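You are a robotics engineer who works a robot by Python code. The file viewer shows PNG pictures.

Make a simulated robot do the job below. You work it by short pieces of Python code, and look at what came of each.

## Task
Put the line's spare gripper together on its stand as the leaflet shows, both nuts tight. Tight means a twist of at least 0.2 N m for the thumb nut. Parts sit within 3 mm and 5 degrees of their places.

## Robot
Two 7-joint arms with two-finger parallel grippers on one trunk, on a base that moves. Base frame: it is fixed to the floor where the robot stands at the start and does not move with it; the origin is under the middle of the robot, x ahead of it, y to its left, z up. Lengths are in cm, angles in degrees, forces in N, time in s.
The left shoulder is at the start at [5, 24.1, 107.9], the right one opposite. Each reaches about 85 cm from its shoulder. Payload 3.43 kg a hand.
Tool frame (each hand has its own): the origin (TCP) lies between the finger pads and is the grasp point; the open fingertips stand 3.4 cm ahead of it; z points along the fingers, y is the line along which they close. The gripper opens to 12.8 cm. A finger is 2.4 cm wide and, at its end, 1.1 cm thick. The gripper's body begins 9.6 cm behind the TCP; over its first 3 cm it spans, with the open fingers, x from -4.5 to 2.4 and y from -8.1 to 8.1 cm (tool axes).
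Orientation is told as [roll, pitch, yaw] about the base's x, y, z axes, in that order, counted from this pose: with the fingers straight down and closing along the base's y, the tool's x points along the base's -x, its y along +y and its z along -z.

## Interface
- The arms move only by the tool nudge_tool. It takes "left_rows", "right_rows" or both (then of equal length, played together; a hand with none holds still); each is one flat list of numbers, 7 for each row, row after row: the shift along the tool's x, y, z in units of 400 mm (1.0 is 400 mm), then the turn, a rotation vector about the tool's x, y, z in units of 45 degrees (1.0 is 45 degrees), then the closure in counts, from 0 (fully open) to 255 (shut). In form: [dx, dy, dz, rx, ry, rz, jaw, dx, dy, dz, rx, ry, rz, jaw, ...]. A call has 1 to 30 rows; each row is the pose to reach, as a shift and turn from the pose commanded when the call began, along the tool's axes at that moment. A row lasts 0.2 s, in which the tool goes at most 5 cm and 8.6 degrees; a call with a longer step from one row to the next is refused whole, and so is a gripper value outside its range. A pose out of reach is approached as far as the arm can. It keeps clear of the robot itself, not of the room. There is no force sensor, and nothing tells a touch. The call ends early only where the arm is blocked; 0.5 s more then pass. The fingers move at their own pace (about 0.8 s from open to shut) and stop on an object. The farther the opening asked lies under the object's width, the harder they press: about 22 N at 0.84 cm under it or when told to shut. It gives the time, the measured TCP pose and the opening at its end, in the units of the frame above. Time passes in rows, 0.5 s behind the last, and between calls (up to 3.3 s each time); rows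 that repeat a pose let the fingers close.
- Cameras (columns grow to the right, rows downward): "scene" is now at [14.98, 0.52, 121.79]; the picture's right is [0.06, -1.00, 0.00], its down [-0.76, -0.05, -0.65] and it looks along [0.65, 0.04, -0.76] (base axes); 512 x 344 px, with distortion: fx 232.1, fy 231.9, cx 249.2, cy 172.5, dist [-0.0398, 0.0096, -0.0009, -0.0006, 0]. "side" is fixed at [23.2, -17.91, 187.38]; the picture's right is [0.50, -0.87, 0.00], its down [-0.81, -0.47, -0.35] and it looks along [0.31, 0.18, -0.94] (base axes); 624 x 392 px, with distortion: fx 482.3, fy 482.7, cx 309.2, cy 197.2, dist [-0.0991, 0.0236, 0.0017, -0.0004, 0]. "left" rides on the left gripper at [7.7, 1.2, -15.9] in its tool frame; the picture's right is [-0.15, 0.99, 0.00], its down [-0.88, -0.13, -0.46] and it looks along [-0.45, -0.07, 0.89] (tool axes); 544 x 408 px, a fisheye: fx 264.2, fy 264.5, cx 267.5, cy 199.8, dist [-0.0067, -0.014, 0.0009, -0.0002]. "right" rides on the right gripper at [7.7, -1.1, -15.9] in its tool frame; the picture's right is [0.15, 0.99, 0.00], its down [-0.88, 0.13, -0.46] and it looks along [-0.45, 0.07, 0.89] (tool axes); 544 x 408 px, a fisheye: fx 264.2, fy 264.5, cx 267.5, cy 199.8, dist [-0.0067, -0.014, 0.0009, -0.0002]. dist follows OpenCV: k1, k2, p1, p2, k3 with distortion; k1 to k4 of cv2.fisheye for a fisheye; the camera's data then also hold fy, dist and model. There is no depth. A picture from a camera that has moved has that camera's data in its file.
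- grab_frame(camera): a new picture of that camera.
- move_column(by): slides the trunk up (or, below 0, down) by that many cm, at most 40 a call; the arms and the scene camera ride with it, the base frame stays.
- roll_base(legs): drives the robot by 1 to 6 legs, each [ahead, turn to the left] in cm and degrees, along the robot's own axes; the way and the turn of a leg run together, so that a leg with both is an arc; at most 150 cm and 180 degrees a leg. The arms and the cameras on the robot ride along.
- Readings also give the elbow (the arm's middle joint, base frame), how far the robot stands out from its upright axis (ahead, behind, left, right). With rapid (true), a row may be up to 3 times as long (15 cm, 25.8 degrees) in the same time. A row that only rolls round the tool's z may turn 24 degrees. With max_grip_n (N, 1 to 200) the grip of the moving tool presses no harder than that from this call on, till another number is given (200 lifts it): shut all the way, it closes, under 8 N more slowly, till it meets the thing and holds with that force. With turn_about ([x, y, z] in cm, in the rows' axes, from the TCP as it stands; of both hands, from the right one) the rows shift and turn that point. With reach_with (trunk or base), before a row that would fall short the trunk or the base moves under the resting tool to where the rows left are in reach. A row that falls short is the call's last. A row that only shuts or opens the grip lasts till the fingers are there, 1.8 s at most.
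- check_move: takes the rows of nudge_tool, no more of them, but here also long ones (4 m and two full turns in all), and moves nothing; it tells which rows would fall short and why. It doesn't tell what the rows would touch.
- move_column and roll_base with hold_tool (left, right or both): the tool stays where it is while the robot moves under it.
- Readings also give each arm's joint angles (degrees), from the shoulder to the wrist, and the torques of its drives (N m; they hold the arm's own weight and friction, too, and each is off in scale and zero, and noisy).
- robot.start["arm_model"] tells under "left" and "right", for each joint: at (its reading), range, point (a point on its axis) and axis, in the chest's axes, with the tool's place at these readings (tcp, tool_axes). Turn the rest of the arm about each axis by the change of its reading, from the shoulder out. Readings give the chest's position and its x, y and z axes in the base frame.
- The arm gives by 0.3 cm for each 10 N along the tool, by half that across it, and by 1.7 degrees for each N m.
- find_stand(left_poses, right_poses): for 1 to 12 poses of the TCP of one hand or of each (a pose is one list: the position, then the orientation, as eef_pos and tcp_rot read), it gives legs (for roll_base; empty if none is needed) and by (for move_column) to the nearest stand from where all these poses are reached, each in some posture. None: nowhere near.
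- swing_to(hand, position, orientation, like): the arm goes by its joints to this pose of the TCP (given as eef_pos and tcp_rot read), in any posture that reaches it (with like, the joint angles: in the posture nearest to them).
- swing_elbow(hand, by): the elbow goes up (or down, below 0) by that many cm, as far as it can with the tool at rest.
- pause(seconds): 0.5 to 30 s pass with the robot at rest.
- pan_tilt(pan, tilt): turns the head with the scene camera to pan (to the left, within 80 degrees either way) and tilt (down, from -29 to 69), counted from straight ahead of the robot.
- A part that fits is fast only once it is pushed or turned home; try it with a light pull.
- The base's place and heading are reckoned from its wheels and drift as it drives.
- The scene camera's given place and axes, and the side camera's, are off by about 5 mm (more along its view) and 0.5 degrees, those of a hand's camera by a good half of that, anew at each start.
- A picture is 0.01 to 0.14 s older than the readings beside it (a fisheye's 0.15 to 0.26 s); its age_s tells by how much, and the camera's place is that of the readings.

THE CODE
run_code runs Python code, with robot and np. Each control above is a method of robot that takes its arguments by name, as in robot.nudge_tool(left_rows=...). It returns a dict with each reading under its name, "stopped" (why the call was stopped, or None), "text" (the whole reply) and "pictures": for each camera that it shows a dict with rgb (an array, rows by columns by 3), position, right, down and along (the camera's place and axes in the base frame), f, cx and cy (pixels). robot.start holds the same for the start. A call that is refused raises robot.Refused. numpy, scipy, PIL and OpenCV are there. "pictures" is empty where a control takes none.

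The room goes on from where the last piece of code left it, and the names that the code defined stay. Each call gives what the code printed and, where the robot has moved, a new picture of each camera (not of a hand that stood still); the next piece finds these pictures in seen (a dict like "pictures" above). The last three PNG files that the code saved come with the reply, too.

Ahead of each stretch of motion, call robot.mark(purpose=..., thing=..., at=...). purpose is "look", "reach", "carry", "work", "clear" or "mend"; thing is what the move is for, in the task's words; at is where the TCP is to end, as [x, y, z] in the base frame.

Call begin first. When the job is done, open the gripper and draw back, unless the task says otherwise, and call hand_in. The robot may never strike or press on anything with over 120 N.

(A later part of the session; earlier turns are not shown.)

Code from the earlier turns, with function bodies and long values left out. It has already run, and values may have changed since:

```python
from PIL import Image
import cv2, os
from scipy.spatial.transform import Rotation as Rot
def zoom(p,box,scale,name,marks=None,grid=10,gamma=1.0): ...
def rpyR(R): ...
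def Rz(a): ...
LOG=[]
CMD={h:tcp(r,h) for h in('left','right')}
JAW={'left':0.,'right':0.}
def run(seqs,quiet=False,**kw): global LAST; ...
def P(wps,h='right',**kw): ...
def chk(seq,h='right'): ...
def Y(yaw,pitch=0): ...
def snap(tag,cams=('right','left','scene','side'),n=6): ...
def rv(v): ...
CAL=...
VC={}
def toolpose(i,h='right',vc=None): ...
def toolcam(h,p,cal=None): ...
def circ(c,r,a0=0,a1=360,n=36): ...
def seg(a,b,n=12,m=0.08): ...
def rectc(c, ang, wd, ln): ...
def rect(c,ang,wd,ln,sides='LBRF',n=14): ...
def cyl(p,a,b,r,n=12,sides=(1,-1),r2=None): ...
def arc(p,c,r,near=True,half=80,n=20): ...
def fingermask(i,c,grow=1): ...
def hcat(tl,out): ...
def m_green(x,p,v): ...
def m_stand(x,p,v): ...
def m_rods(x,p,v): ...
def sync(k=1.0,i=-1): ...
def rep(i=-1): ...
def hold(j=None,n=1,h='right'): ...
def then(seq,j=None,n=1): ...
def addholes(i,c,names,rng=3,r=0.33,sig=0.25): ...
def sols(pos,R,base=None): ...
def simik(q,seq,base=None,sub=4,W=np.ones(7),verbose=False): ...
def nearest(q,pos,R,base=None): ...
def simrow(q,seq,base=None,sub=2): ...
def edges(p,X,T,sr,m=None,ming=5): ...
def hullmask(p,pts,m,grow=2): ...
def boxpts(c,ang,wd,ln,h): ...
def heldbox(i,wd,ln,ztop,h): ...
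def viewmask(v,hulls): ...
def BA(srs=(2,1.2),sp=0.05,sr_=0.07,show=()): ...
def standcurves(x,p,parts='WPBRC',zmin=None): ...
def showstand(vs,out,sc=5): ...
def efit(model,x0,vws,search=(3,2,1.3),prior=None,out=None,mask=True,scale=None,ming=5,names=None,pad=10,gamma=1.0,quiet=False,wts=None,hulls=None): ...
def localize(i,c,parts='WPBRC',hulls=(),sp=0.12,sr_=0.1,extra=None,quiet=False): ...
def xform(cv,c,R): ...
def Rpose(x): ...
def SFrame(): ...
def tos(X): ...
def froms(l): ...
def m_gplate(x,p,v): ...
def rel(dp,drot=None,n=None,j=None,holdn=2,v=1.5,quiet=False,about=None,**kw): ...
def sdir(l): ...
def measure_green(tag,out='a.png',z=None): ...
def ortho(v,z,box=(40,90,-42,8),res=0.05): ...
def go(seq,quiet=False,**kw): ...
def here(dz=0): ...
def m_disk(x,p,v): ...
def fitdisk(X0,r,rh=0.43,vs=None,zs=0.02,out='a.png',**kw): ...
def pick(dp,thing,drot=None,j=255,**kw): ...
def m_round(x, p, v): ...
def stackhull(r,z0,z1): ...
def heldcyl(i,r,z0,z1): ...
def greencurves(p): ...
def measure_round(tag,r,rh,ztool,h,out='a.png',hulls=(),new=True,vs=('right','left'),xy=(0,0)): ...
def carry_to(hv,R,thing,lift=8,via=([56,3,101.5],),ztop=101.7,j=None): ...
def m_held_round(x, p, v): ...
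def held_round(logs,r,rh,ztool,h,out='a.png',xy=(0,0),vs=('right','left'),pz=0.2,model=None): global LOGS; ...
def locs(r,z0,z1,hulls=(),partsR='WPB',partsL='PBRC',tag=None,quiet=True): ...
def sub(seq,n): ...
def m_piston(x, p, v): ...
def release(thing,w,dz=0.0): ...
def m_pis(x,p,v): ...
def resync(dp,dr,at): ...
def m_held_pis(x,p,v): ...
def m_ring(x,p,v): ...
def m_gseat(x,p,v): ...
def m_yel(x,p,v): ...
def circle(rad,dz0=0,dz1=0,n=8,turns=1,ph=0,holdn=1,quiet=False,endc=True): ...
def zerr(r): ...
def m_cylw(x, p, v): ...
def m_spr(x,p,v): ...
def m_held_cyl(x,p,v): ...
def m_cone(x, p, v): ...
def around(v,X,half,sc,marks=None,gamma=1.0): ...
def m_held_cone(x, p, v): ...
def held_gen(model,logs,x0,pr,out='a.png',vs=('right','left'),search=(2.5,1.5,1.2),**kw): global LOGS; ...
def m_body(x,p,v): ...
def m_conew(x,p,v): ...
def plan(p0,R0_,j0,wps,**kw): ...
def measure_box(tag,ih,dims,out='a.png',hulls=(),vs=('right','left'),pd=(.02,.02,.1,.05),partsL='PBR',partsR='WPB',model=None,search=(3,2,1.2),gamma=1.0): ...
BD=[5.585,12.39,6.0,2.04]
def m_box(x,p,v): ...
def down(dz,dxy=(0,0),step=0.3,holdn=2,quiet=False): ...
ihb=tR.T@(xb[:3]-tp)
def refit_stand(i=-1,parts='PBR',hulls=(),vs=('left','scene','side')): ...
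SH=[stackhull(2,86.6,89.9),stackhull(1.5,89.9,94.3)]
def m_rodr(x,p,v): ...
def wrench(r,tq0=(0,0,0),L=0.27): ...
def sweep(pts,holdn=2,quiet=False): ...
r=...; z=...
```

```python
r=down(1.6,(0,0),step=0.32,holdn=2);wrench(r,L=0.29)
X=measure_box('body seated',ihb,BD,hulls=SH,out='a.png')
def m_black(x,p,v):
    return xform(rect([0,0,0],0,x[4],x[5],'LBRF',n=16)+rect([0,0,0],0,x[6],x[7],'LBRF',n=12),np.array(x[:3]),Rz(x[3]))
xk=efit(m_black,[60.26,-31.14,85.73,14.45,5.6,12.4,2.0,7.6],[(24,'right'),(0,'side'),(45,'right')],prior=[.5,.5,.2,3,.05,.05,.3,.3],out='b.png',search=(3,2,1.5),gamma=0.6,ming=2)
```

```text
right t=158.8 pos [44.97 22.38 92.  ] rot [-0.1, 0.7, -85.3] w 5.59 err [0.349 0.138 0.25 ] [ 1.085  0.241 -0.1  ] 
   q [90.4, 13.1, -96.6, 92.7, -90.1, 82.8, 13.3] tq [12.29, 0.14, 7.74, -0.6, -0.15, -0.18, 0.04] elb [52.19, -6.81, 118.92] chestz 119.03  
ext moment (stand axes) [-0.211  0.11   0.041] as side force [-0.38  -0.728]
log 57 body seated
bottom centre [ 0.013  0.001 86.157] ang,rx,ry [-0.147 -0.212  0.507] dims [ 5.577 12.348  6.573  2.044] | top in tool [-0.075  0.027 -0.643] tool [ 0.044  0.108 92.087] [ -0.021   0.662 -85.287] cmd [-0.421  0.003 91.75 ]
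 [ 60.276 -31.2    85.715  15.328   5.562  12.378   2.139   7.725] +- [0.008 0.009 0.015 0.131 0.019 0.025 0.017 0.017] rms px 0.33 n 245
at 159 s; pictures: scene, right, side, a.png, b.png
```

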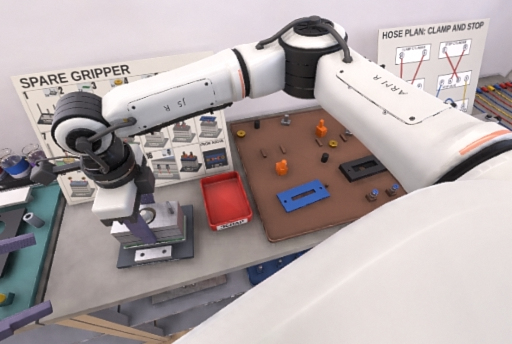

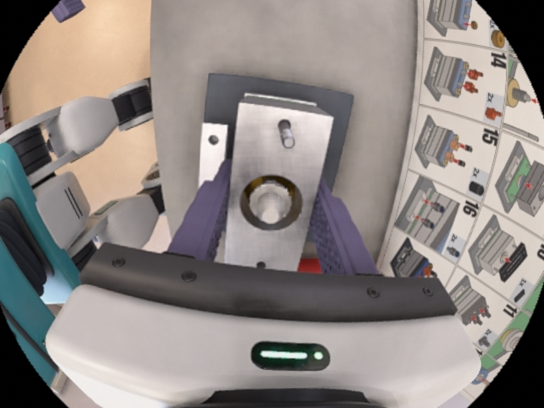

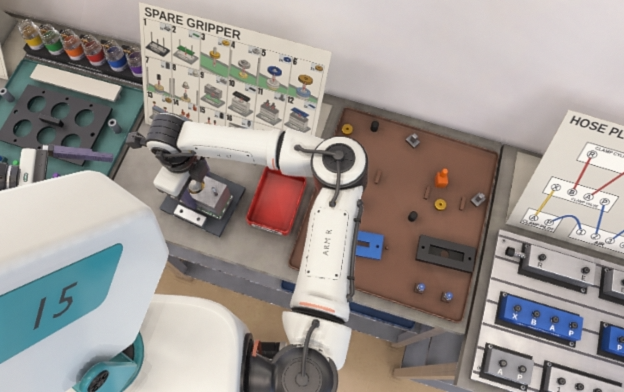

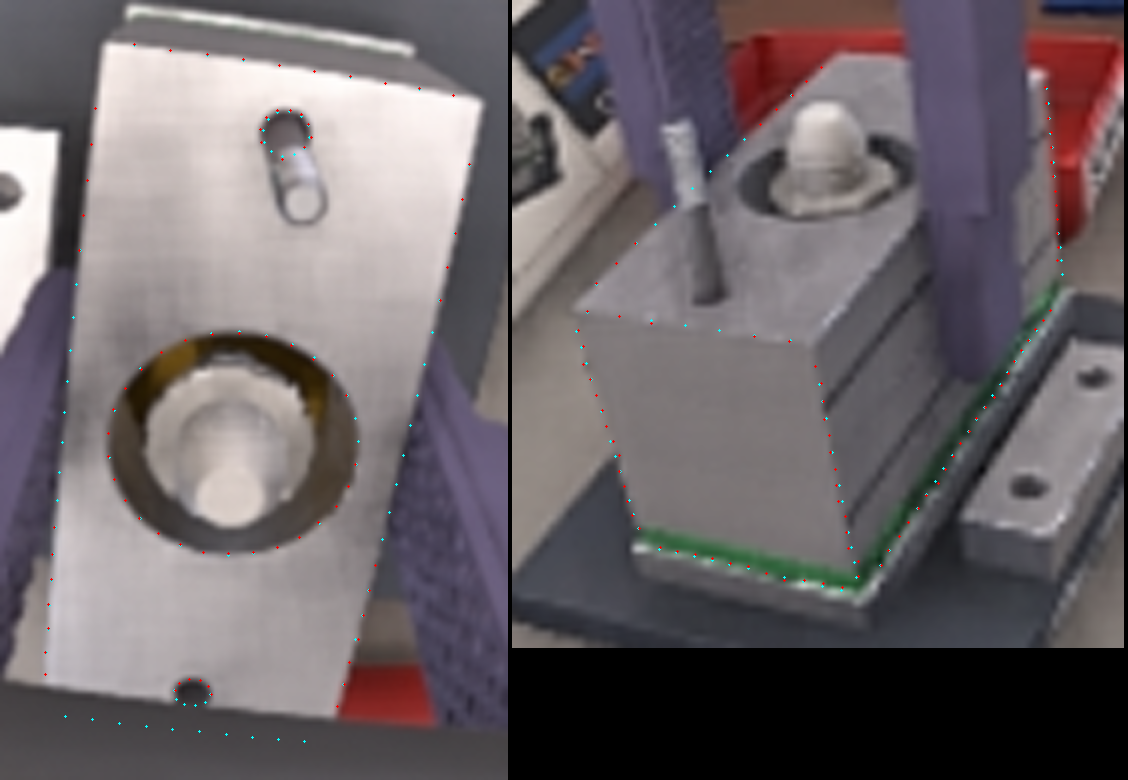

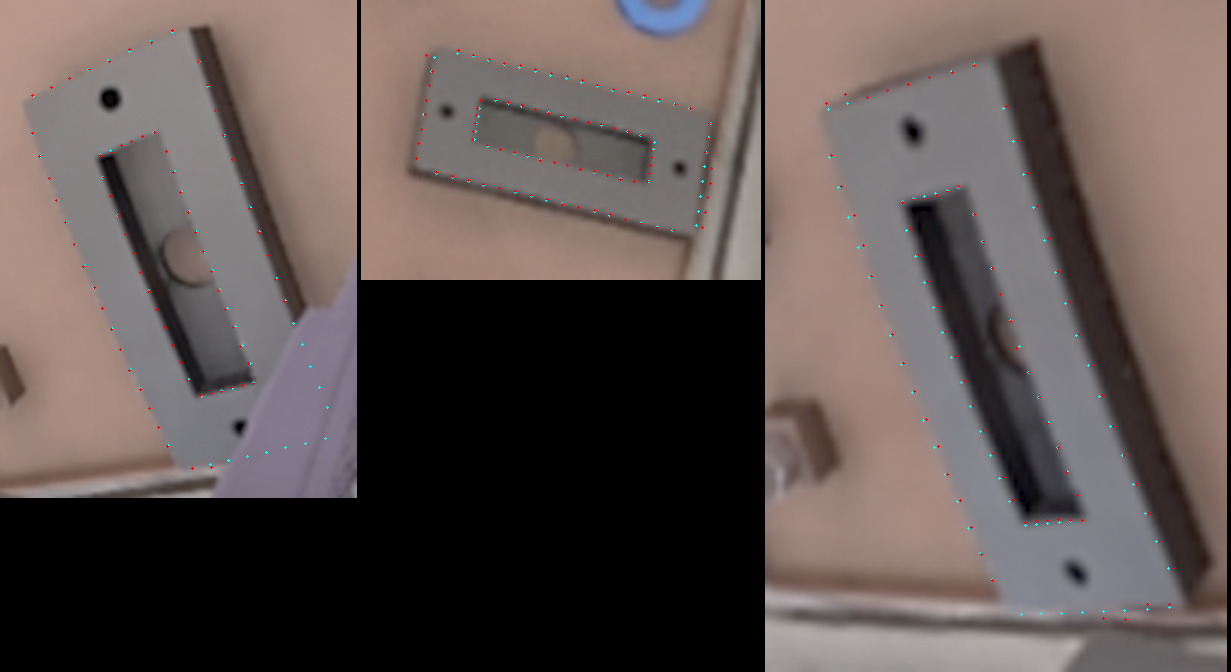

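```python
release("housing (step 9)",7.0,0.25)
resync(np.array([0.3,0.15,0.0]),[0.55,0.1,-0.15],here())
tg=np.array([60.28,-31.2,90.0]);Rk=Y(15.3-90)
robot.mark(purpose="reach",thing="black guide plate (step 10)",at=list(tg))
s=P([(here(9.7),),([52,0,101],Y(-80)),(tg+[0,0,6],Rk),(tg,)],blend=2.5)
s2=plan(tg-[0,0,2],Rk,255,[(tg+[0,0,6],),([53,2,102],),(froms([0,0,102.5]),Y(-85.2)),(froms([0,0,96]),)])
c_=chk(sub(s,15)+sub(s2,15))
if 'every' in c_['text']:
    go(then(s,n=2));d=snap('over black');rep()
    xk=efit(m_black,[60.28,-31.2,85.72,15.3,5.57,12.39,2.14,7.72],[(-1,'right')],prior=[.5,.5,.3,3,.02,.01,.1,.1],out='a.png',search=(4,2.5,1.5),gamma=0.6,ming=2)
    tp,tR=toolpose(len(LOG)-1);print('in tool',tR.T@(xk[:3]-tp),xk[:3]-tp)
    zoom(d['left'],(200,30,340,190),6,'b.png')
    chk(P([(here(-2),),(tg+[0,0,6],),([53,2,102],),(froms([0,0,102.5]),Y(-85.2)),(froms([0,0,96]),)]))
```

```text
30 rows: every row is in reach
right t=164.6 pos [ 60.07 -31.    89.91] rot [0.5, 0.1, -74.8] w 6.99 err [-0.21  0.2  -0.09] [ 0.228 -0.456 -0.1  ] 
   q [90.8, 100.5, -100.9, 105.6, -92.9, 79.9, -71.4] tq [3.56, 0.04, 6.65, 0.09, -0.02, 0.01, 0.03] elb [34.1, -46.11, 118.79] chestz 119.26  
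log 58 over black
tool [ 60.067 -30.98   89.847] [  0.373   0.159 -74.826] minus cmd [-0.213  0.22  -0.153] [ 0.251 -0.318 -0.126]
 [ 60.242 -30.951  86.109  14.98    5.51   12.392   2.09    7.517] +- [0.009 0.012 0.036 0.132 0.025 0.01  0.016 0.025] rms px 0.16 n 92
in tool [-0.028  0.152  3.739] [ 0.174  0.029 -3.738]
23 rows: every row is in reach
at 165 s; pictures: scene, right, side, a.png, b.png
```

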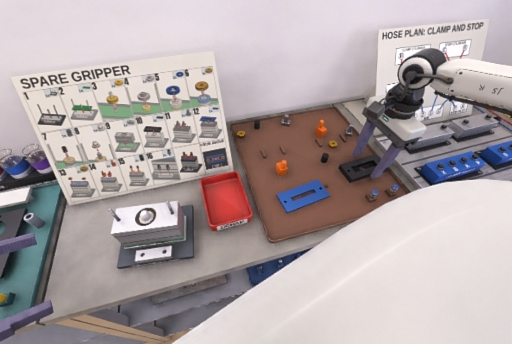

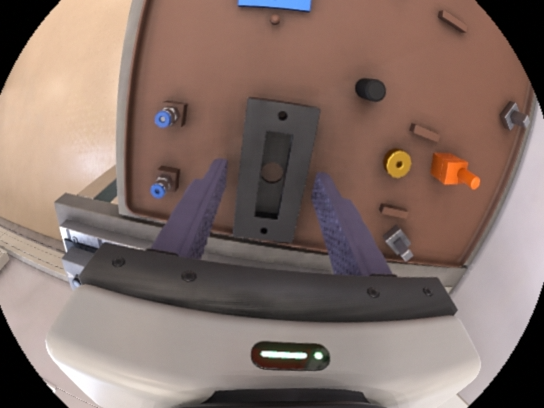

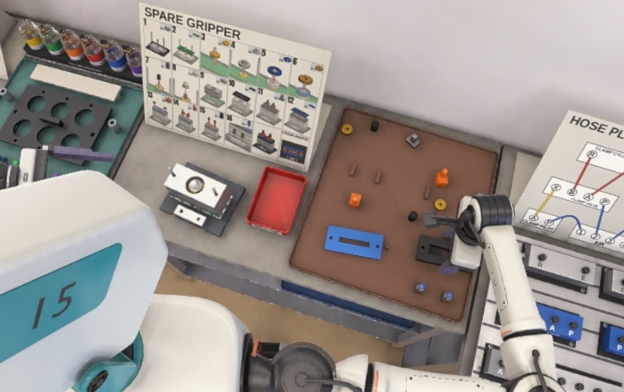

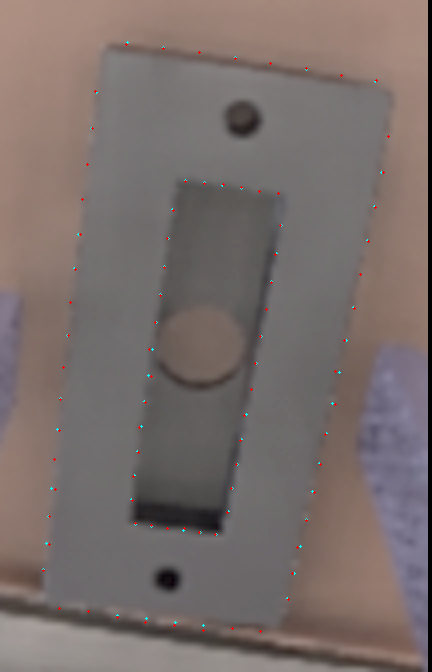

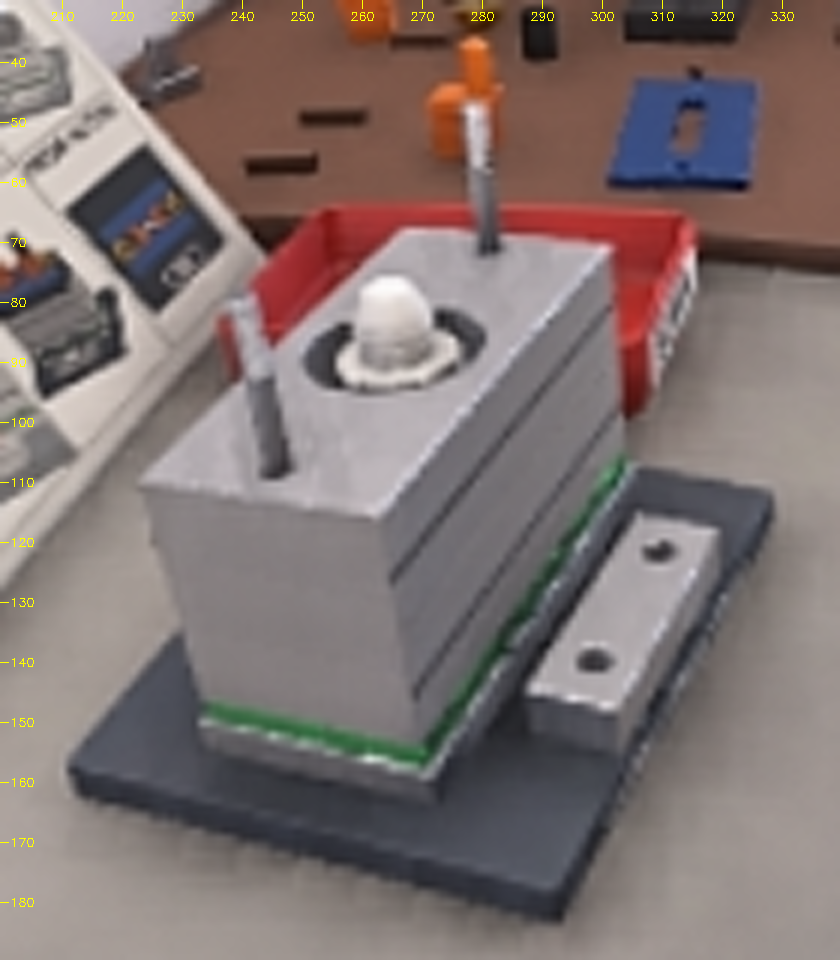

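```python
def m_black(x,p,v):
    return xform(rect([0,0,0],0,x[4],x[5],'BRF',n=16)+rect([0,0,0],0,x[6],x[7],'LBRF',n=12)+[circ([0,s*5.19,0],0.34,n=14) for s in(1,-1)],np.array(x[:3]),Rz(x[3]))
xk=efit(m_black,[60.25,-31.1,85.75,15.0,5.57,12.39,2.14,7.7],[(-1,'right')],prior=[.5,.5,.1,3,.02,.01,.1,.1],out=None,search=(3,2,1.5),gamma=0.6,ming=2)
tp,tR=toolpose(len(LOG)-1);dp=xk[:3]-tp+[0,0,2.25];dr=np.degrees(Rot.from_matrix(Y(xk[3]-90)@tR.T).as_rotvec());print(dp,dr)
pick(dp,"black guide plate (step 10)",drot=dr)
d=snap('black gripped',cams=('right',))
xk=efit(m_black,xk,[(-1,'right')],prior=[.5,.5,.1,3,.02,.01,.1,.1],out='b.png',search=(3,2,1.5),gamma=0.6,ming=2)
tp,tR=toolpose(len(LOG)-1);ihk=tR.T@(xk[:3]-tp);print('in tool',ihk,rpyR(tR));sync(0.7)
refit_stand(58,hulls=[boxpts(froms([0,0,92.73]),CAL['stand'][2],5.6,12.4,6.1)],parts='PB')
Rs=Y(CAL['stand'][2]-90);hv=froms([0,0,96.64+0.8+1.65])-Rs@ihk
robot.mark(purpose="carry",thing="black guide plate (step 10)",at=list(hv))
s=P([(here(8.5),),([53,2,102.5],),([hv[0],hv[1],103.3],Rs),(hv+[0,0,0.7],)],blend=2.5);s+=plan(*s[-1],[(hv,)],n=2)
go(then(s,n=2))
def m_box(x,p,v):
    w,l,h=x[6:9];top=[0,0,h]
    if v[1]=='right':
        cv=rect(top,0,w,l,'BRF',n=20)+[circ([0,5.19,h],0.34,n=14),circ([0,-5.19,h],0.34,n=12)]+rect(top,0,*POCK,n=12)
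    elif v[1]=='left':
        k=rectc(top,0,w,l);b=rectc([0,0,0],0,w,l)
        cv=rect(top,0,w,l,'BR',n=18)+rect([0,0,0],0,w,l,'LF',n=22)+([seg(k[i],b[i],4) for i in(1,3)] if h>1 else [])
    return xform(cv,froms(x[:3]),SFrame()[1]@Rpose(x))
POCK=(xk[6],xk[7]);KD=[5.57,12.39,1.65,0]
SH=[boxpts(froms([0,0,92.73]),CAL['stand'][2],5.5,12.3,6.0)]
X=measure_box('black over rods',ihk,KD,hulls=SH,partsR='PB',partsL='PB',gamma=0.7)
```

```text
[ 60.312 -31.096  85.7    14.979   5.595  12.685   2.136   7.672] +- [0.011 0.018 0.042 0.104 0.027 0.059 0.015 0.027] rms px 0.20 n 112
[ 0.245 -0.116 -1.897] [-0.25   0.318 -0.195]
right t=166.6 pos [ 60.32 -31.34  88.09] rot [0.1, -0.5, -74.9] w 5.57 err [-0.205 -0.024 -0.013] [-0.207 -0.546 -0.003] 
   q [88.8, 99.2, -102.7, 104.0, -93.7, 76.5, -71.4] tq [3.32, 0.04, 6.39, -0.34, 0.05, -0.01, -0.08] elb [34.99, -45.44, 118.63] chestz 119.26  
log 59 black gripped
 [ 60.344 -31.13   85.757  14.994   5.594  12.685   2.115   7.703] +- [0.007 0.012 0.027 0.087 0.017 0.01  0.013 0.022] rms px 0.20 n 102
in tool [0.152 0.012 2.264] [  0.081  -0.413 -74.885]
stand [44.962 22.27   4.823] change [-0.079 -0.004  0.083]
right t=171.7 pos [ 45.07  22.09 101.77] rot [0.3, 0.3, -85.3] w 5.57 err [ 0.107 -0.028  0.416] [ 0.324 -0.274 -0.124] 
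   q [99.4, 13.3, -90.3, 91.9, -81.2, 91.4, 12.4] tq [11.52, 0.21, 7.13, -0.98, 0.01, 0.03, 0.0] elb [51.82, -7.17, 124.16] chestz 119.31  
log 60 black over rods
bottom centre [ 0.169  0.053 97.812] ang,rx,ry [-0.19   0.659  0.672] dims [ 5.576 12.341  1.673  0.   ] | top in tool [0.141 0.028 2.276] tool [  0.148  -0.117 101.76 ] [  0.33    0.248 -85.191] cmd [ -0.012  -0.152 101.354]
at 172 s; pictures: scene, right, side, b.png, a.png
```

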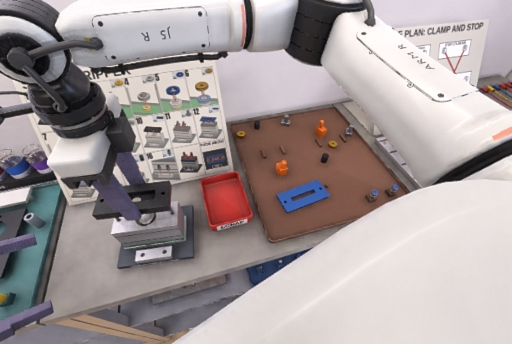

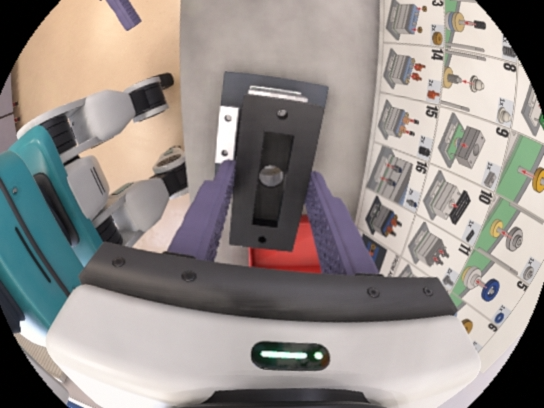

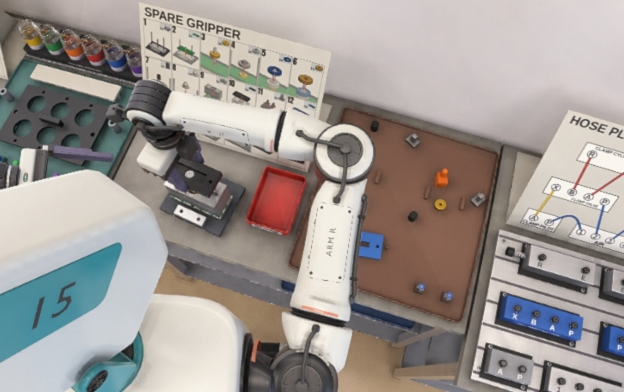

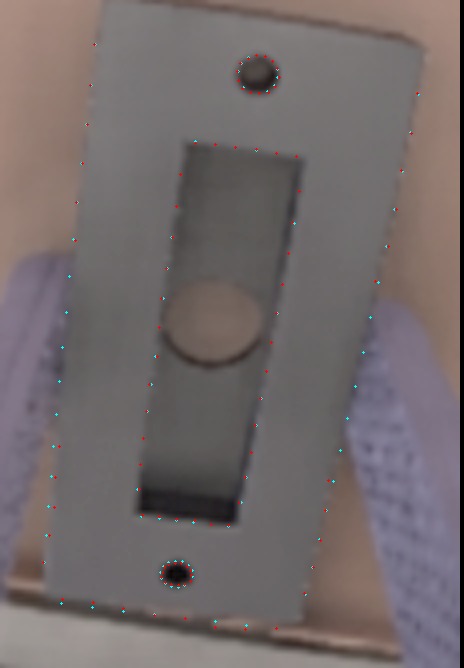

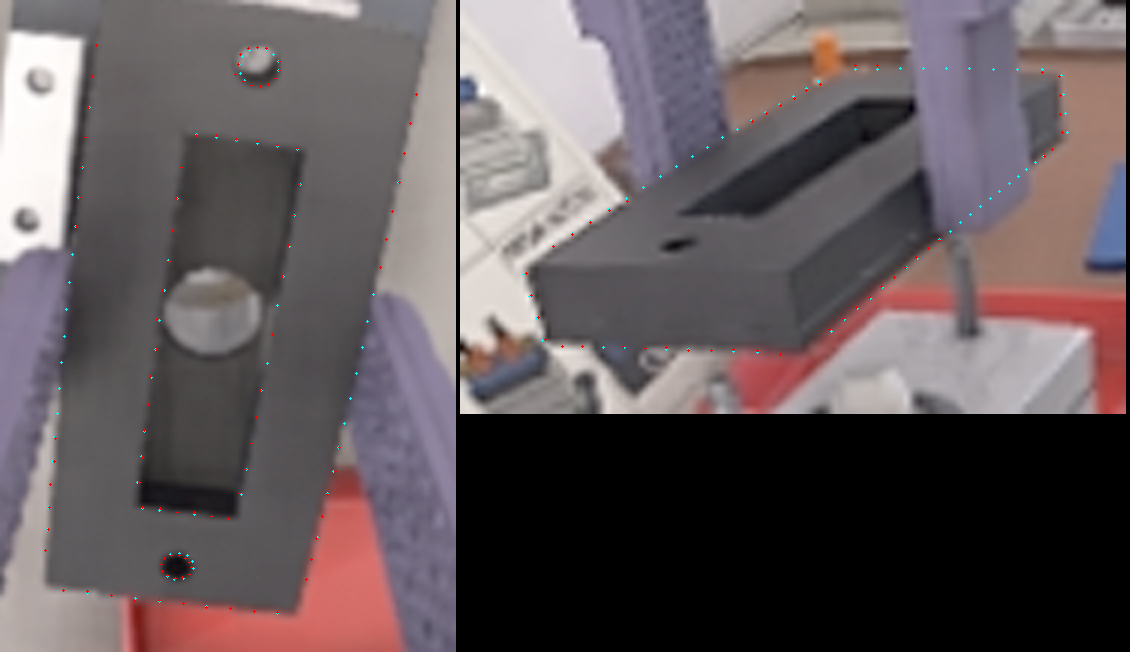

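```python
Image.fromarray(cv2.resize(LOG[60]['right']['rgb'],None,fx=2,fy=2,interpolation=cv2.INTER_CUBIC)).save('a.png')
Image.fromarray(cv2.resize(LOG[60]['left']['rgb'],None,fx=2,fy=2,interpolation=cv2.INTER_CUBIC)).save('b.png')
Image.fromarray(cv2.resize(LOG[60]['side']['rgb'],None,fx=2,fy=2,interpolation=cv2.INTER_CUBIC)).save('c.png')
```

```text
at 172 s; pictures: a.png, b.png, c.png
```

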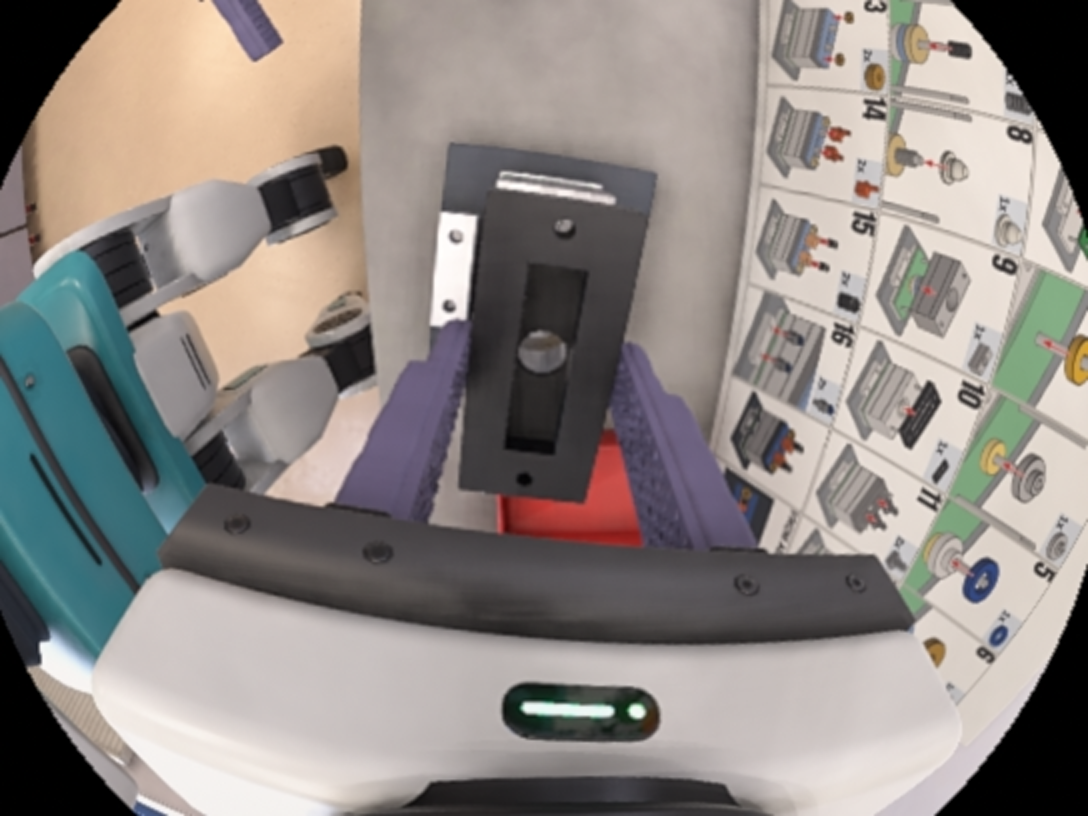

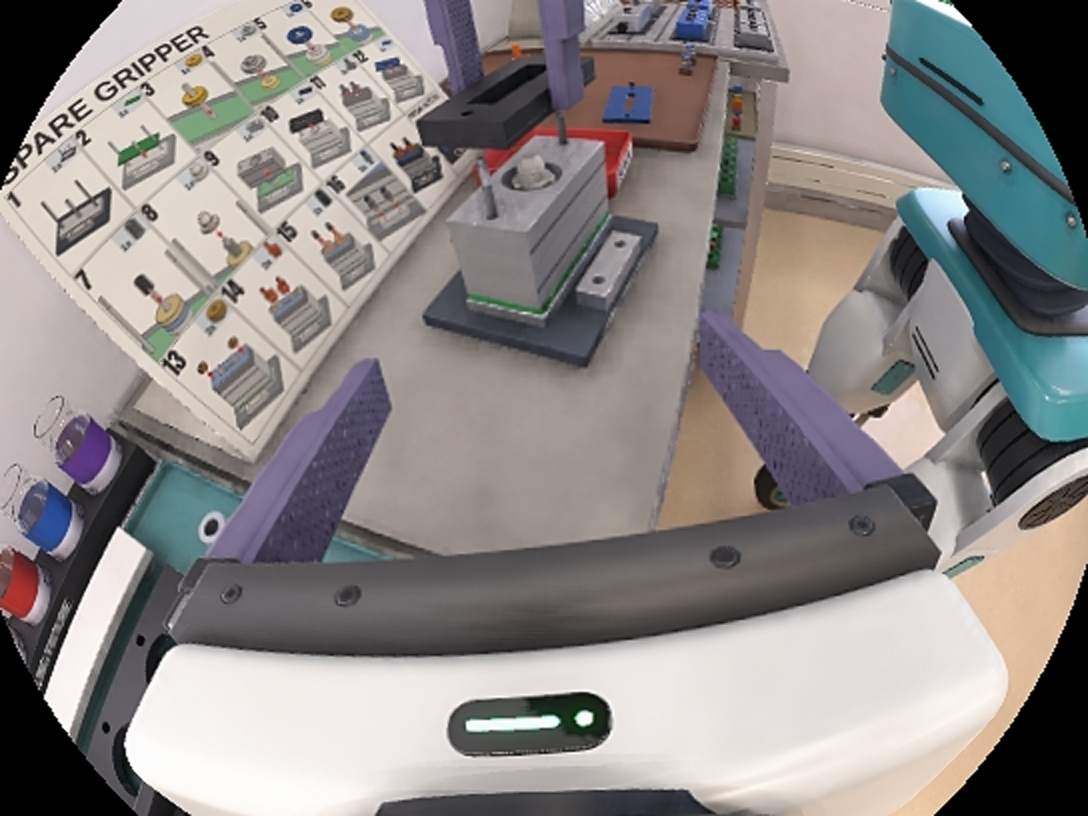

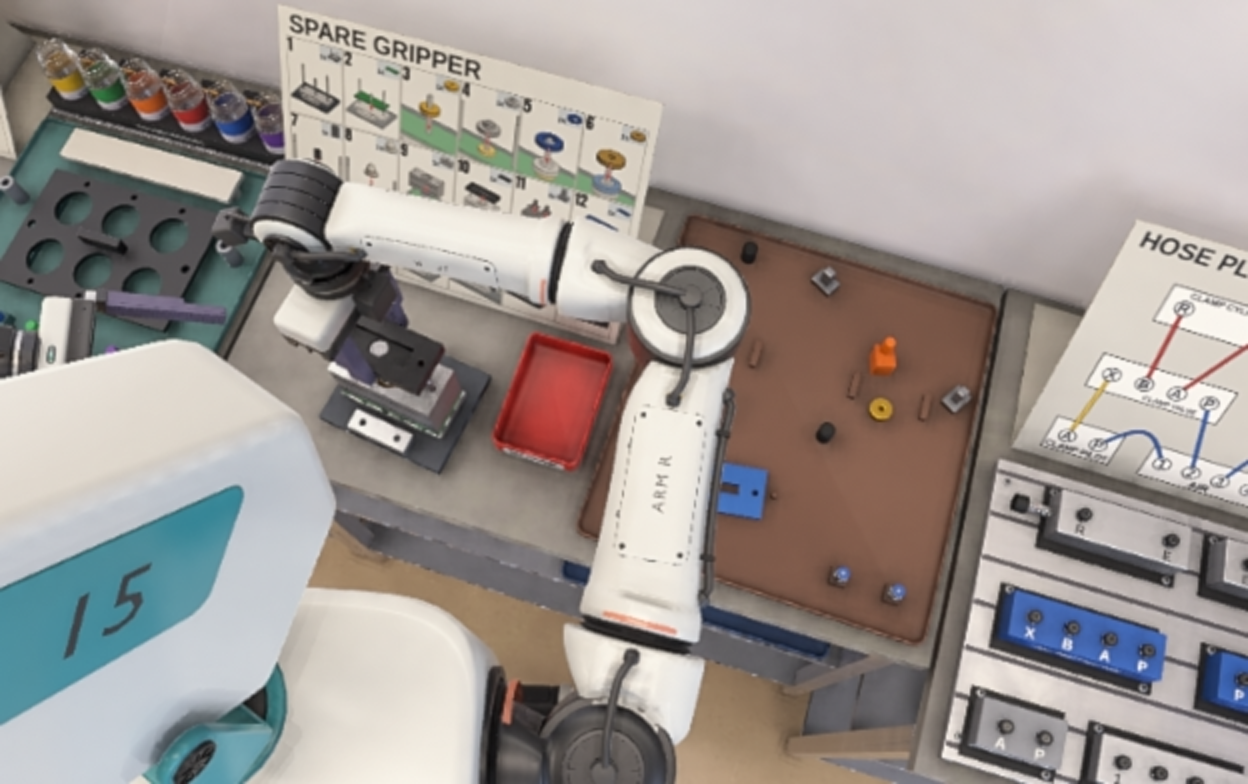

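```python
robot.mark(purpose="carry",thing="black guide plate",at=list(froms([0,0,96.7])))
r=rel(sdir([-0.13,-0.04,-0.9]),drot=sdir([-0.5,-0.45,0.19]),about=here(-3.9),n=2)
X=measure_box('black at tips',ihk,KD,hulls=SH,partsR='PB',partsL='PB',gamma=0.7)
```

```text
right t=172.7 pos [ 44.92  21.96 100.78] rot [0.7, -0.4, -85.3] w 5.57 err [ 0.117 -0.138  0.326] [ 0.122 -0.241 -0.309] 
   q [98.7, 12.9, -91.2, 92.2, -82.0, 91.0, 13.0] tq [11.14, -0.16, 6.8, -0.98, -0.02, -0.06, 0.0] elb [52.07, -7.16, 123.85] chestz 119.31  
log 61 black at tips
bottom centre [ 0.001 -0.061 96.919] ang,rx,ry [-0.186  0.153  0.412] dims [ 5.556 12.351  1.684  0.   ] | top in tool [0.162 0.027 2.235] tool [ -0.038  -0.209 100.839] [  0.612  -0.442 -85.193] cmd [ -0.172  -0.158 100.454]
at 173 s; pictures: scene, right, side, a.png
```

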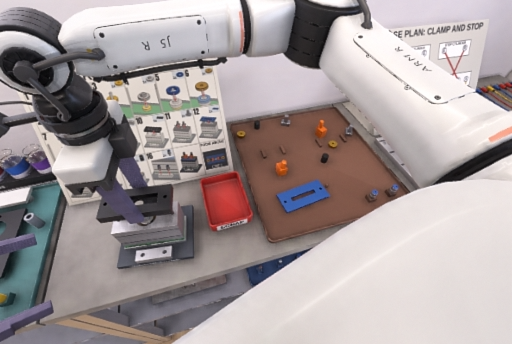

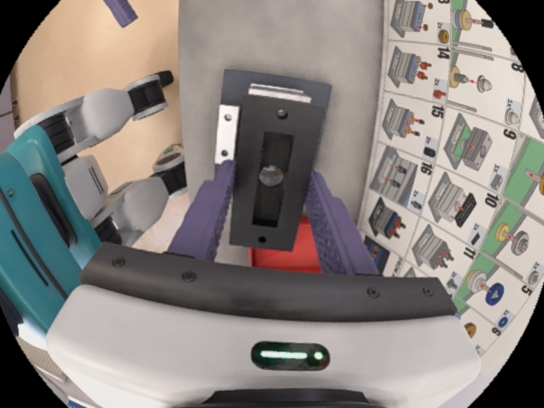

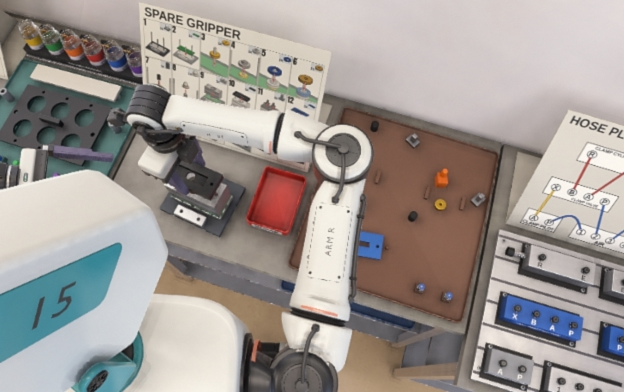

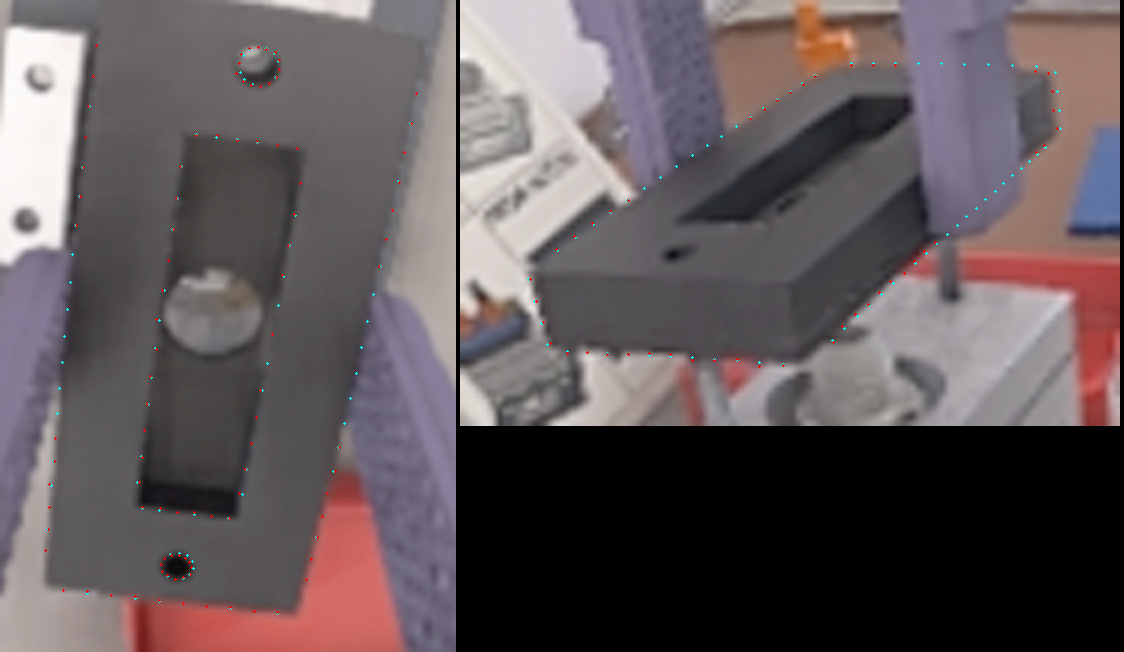

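```python
resync(sdir([0,0.04,0]),[0,0,0.15],here(-3.9))
r=down(1.0,step=0.25);print(zerr(r))
X=measure_box('black on tips',ihk,KD,hulls=SH,partsR='PB',partsL='PB',gamma=0.7)
```

```text
right t=173.9 pos [44.96 22.11 99.86] rot [0.4, -0.4, -85.3] w 5.57 err [ 0.16  -0.028  0.406] [ 0.096  0.058 -0.462] 
   q [97.9, 13.0, -91.7, 92.3, -82.6, 90.3, 12.9] tq [11.86, 1.38, 6.68, -1.3, -0.47, 0.21, -0.01] elb [52.03, -7.25, 123.38] chestz 119.31  
0.40586383179865493
log 62 black on tips
bottom centre [ 0.062 -0.086 96.027] ang,rx,ry [-0.255 -0.118  0.522] dims [ 5.585 12.325  1.658  0.   ] | top in tool [0.139 0.026 2.288] tool [ 0.035 -0.204 99.973] [  0.396  -0.425 -85.258] cmd [-0.172 -0.118 99.454]
at 174 s; pictures: scene, right, side, a.png
```

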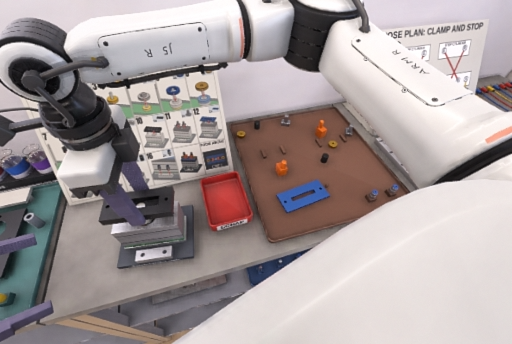

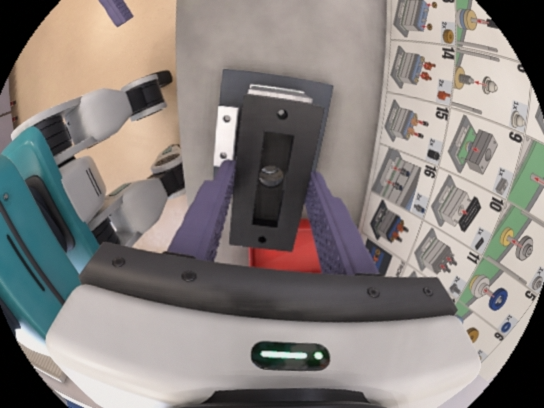

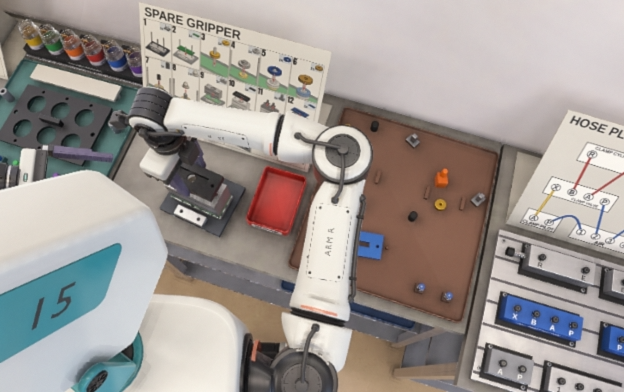

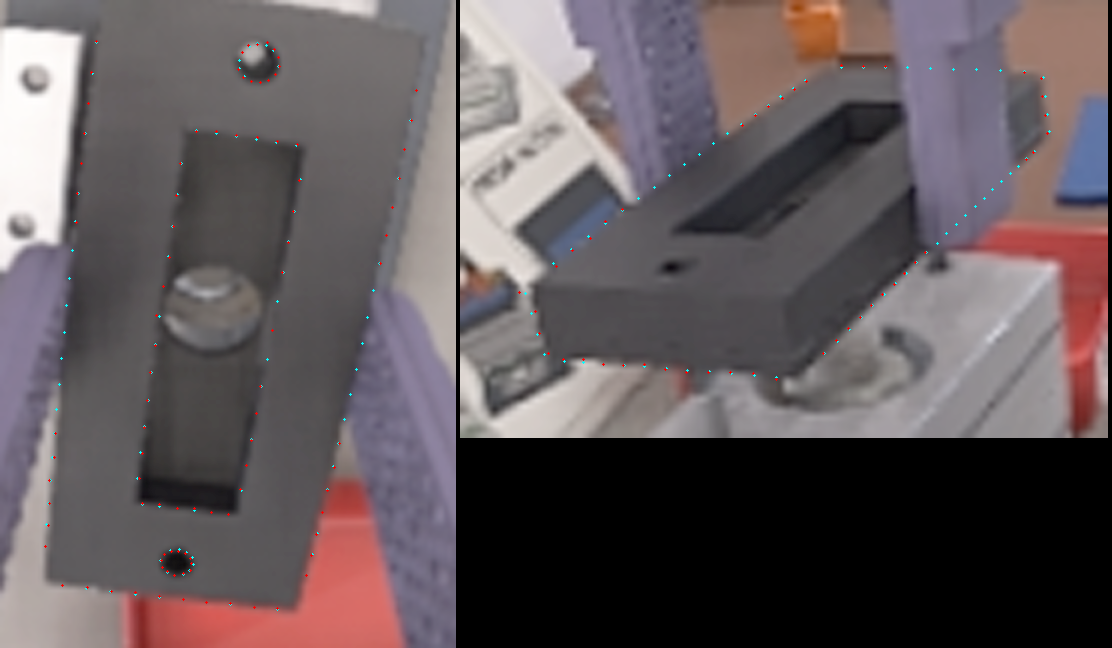

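```python
r=rel(sdir([-0.05,0.07,-0.78]),drot=sdir([0.05,-0.2,0.25]),about=here(-3.9),n=3);print(zerr(r))
X=measure_box('black at step',ihk,KD,hulls=SH,partsR='PB',partsL='PB',gamma=0.7)
```

```text
right t=175.0 pos [44.83 22.15 99.06] rot [0.6, -0.5, -84.9] w 5.57 err [ 0.099 -0.049  0.386] [-0.052  0.045 -0.31 ] 
   q [97.2, 12.8, -92.3, 92.5, -83.5, 89.6, 12.9] tq [11.81, 0.84, 7.16, -0.97, -0.27, -0.05, -0.06] elb [52.12, -7.18, 122.9] chestz 119.31  
0.3858890769000425
log 63 black at step
bottom centre [ 0.02   0.041 95.211] ang,rx,ry [ 0.331 -0.095  0.194] dims [ 5.578 12.337  1.716  0.   ] | top in tool [0.17  0.023 2.241] tool [-0.022 -0.107 99.169] [  0.662  -0.476 -84.774] cmd [-0.236 -0.051 98.674]
at 175 s; pictures: scene, right, side, a.png
```

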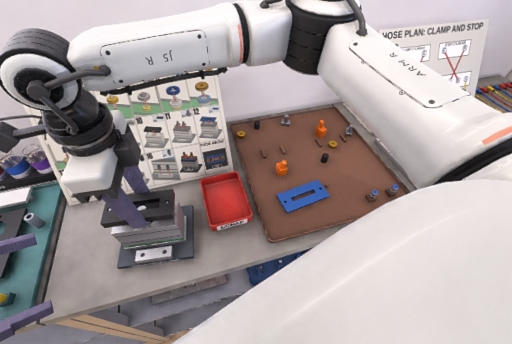

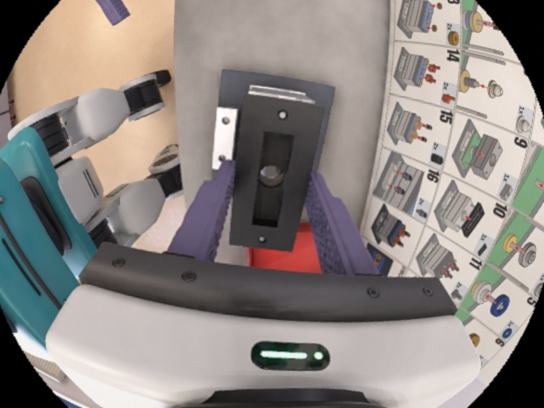

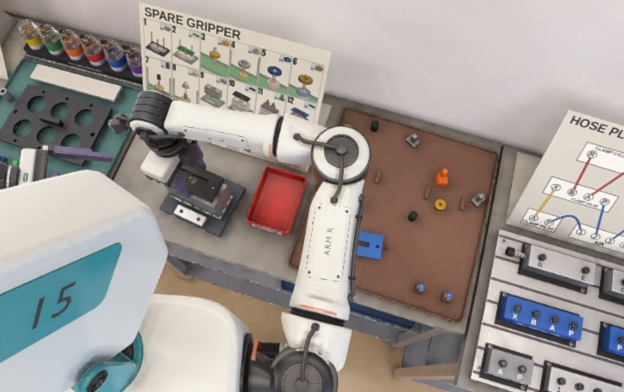

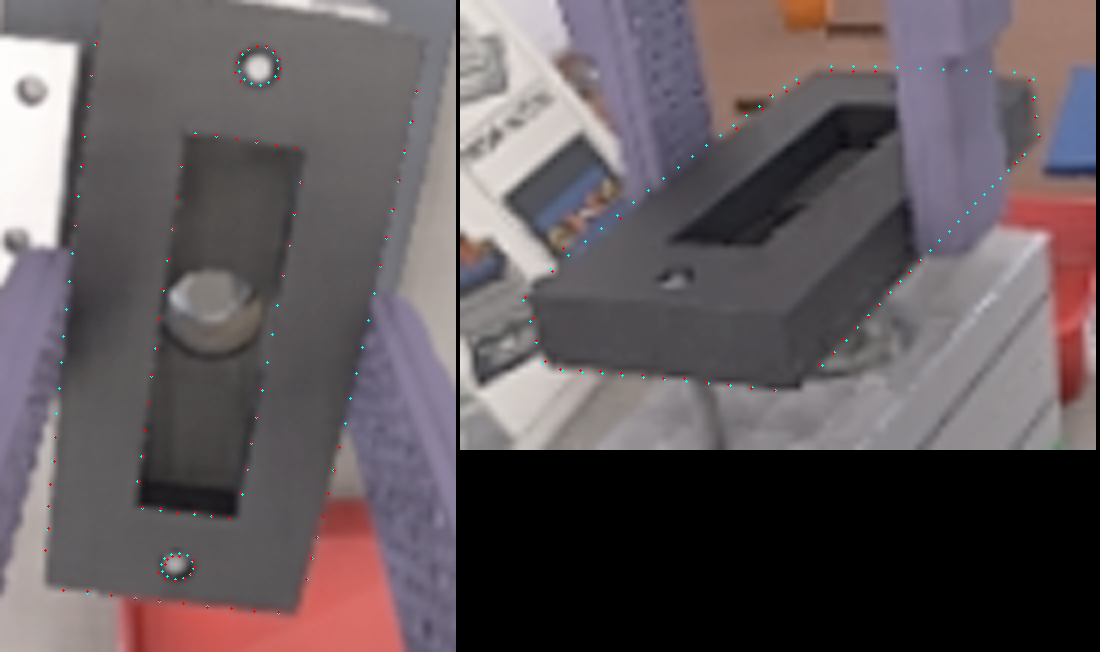

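```python
resync(sdir([-0.01,-0.01,0]),[0,0,-0.1],here(-3.9))
r=down(0.7,step=0.24);print(zerr(r))
X=measure_box('black past step',ihk,KD,hulls=SH,partsR='PB',partsL='PB',gamma=0.7)
```

```text
right t=176.1 pos [44.94 22.21 98.82] rot [0.8, -1.0, -85.0] w 5.6 err [0.218 0.022 0.846] [-0.532 -0.199 -0.308] 
   q [97.0, 12.4, -92.6, 92.1, -83.7, 89.7, 12.8] tq [8.55, 0.5, 4.22, -0.53, -0.13, -0.44, 0.0] elb [51.95, -6.69, 122.72] chestz 119.18  
0.8458890769000362
log 64 black past step
bottom centre [ 0.039  0.06  94.968] ang,rx,ry [ 0.437 -0.685 -0.03 ] dims [ 5.568 12.388  1.72   0.   ] | top in tool [0.195 0.023 2.23 ] tool [-0.014 -0.082 98.92 ] [  0.758  -0.859 -84.793] cmd [-0.246 -0.061 97.974]
at 176 s; pictures: scene, side, a.png
```

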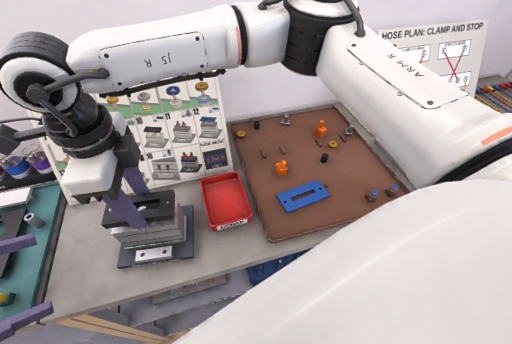

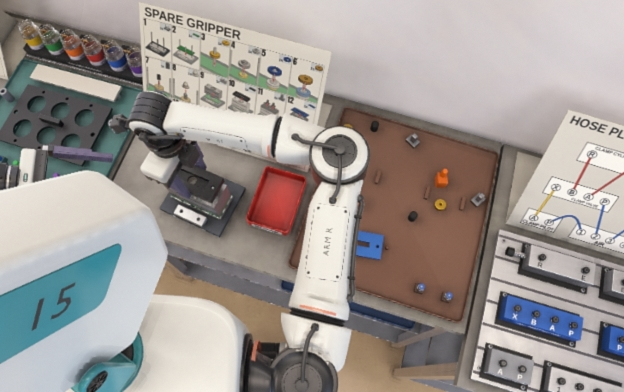

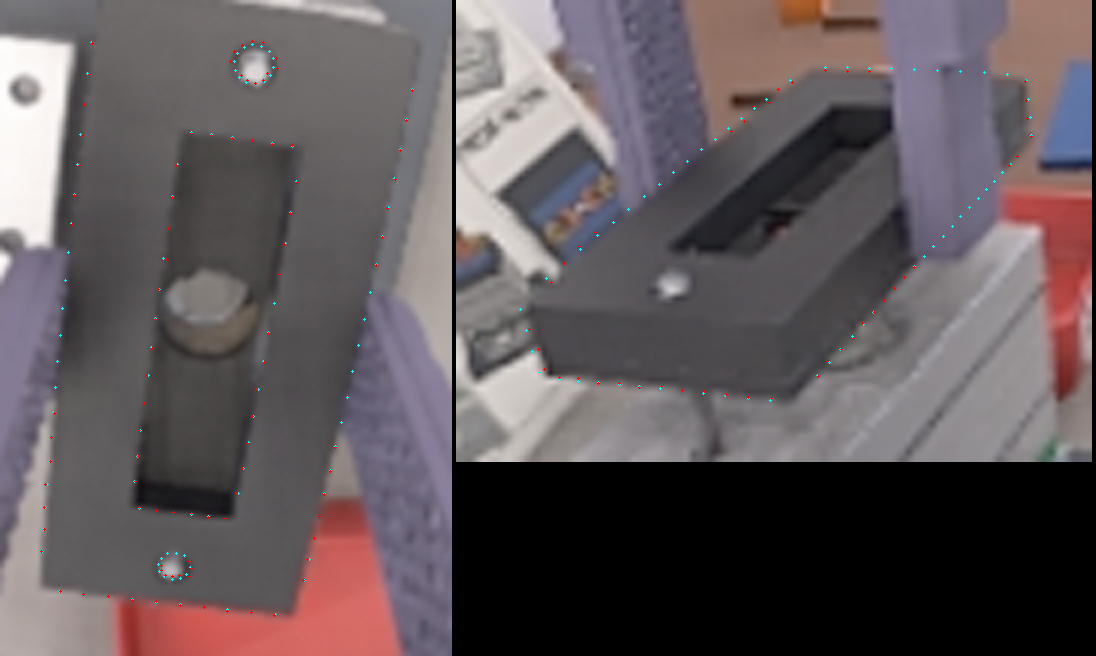

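```python
p,R=CMD['right'];R2=rv([0,0,-0.4])@R
s=[(p+sdir([-0.02,-0.03,0.3]),rv([0,0,-0.2])@R,255),(p+sdir([-0.04,-0.08,0.3]),R2,255),(p+sdir([-0.04,-0.08,0.3]),R2,255),(p+sdir([-0.04,-0.08,0.15]),R2,255),(p+sdir([-0.04,-0.08,0.0]),R2,255)]
r=run({'right':then(s,n=2)});print(zerr(r))
X=measure_box('black past step2',ihk,KD,hulls=SH,partsR='PB',partsL='PB',gamma=0.7)
```

```text
right t=177.6 pos [44.78 22.15 98.45] rot [1.0, -0.3, -85.3] w 5.57 err [0.091 0.045 0.476] [ 0.181 -0.336 -0.208] 
   q [96.6, 13.0, -92.9, 93.3, -84.5, 88.8, 13.8] tq [11.71, -0.55, 7.23, -0.6, 0.17, -0.13, 0.05] elb [52.21, -7.2, 122.5] chestz 119.21  
0.4758890769000459
log 65 black past step2
bottom centre [-0.021 -0.067 94.426] ang,rx,ry [-0.177 -0.934 -0.605] dims [ 5.586 12.383  1.636  0.   ] | top in tool [0.159 0.025 2.316] tool [-0.1   -0.184 98.378] [  0.91   -0.381 -85.211] cmd [-0.286 -0.141 97.974]
at 178 s; pictures: scene, right, side, a.png
```

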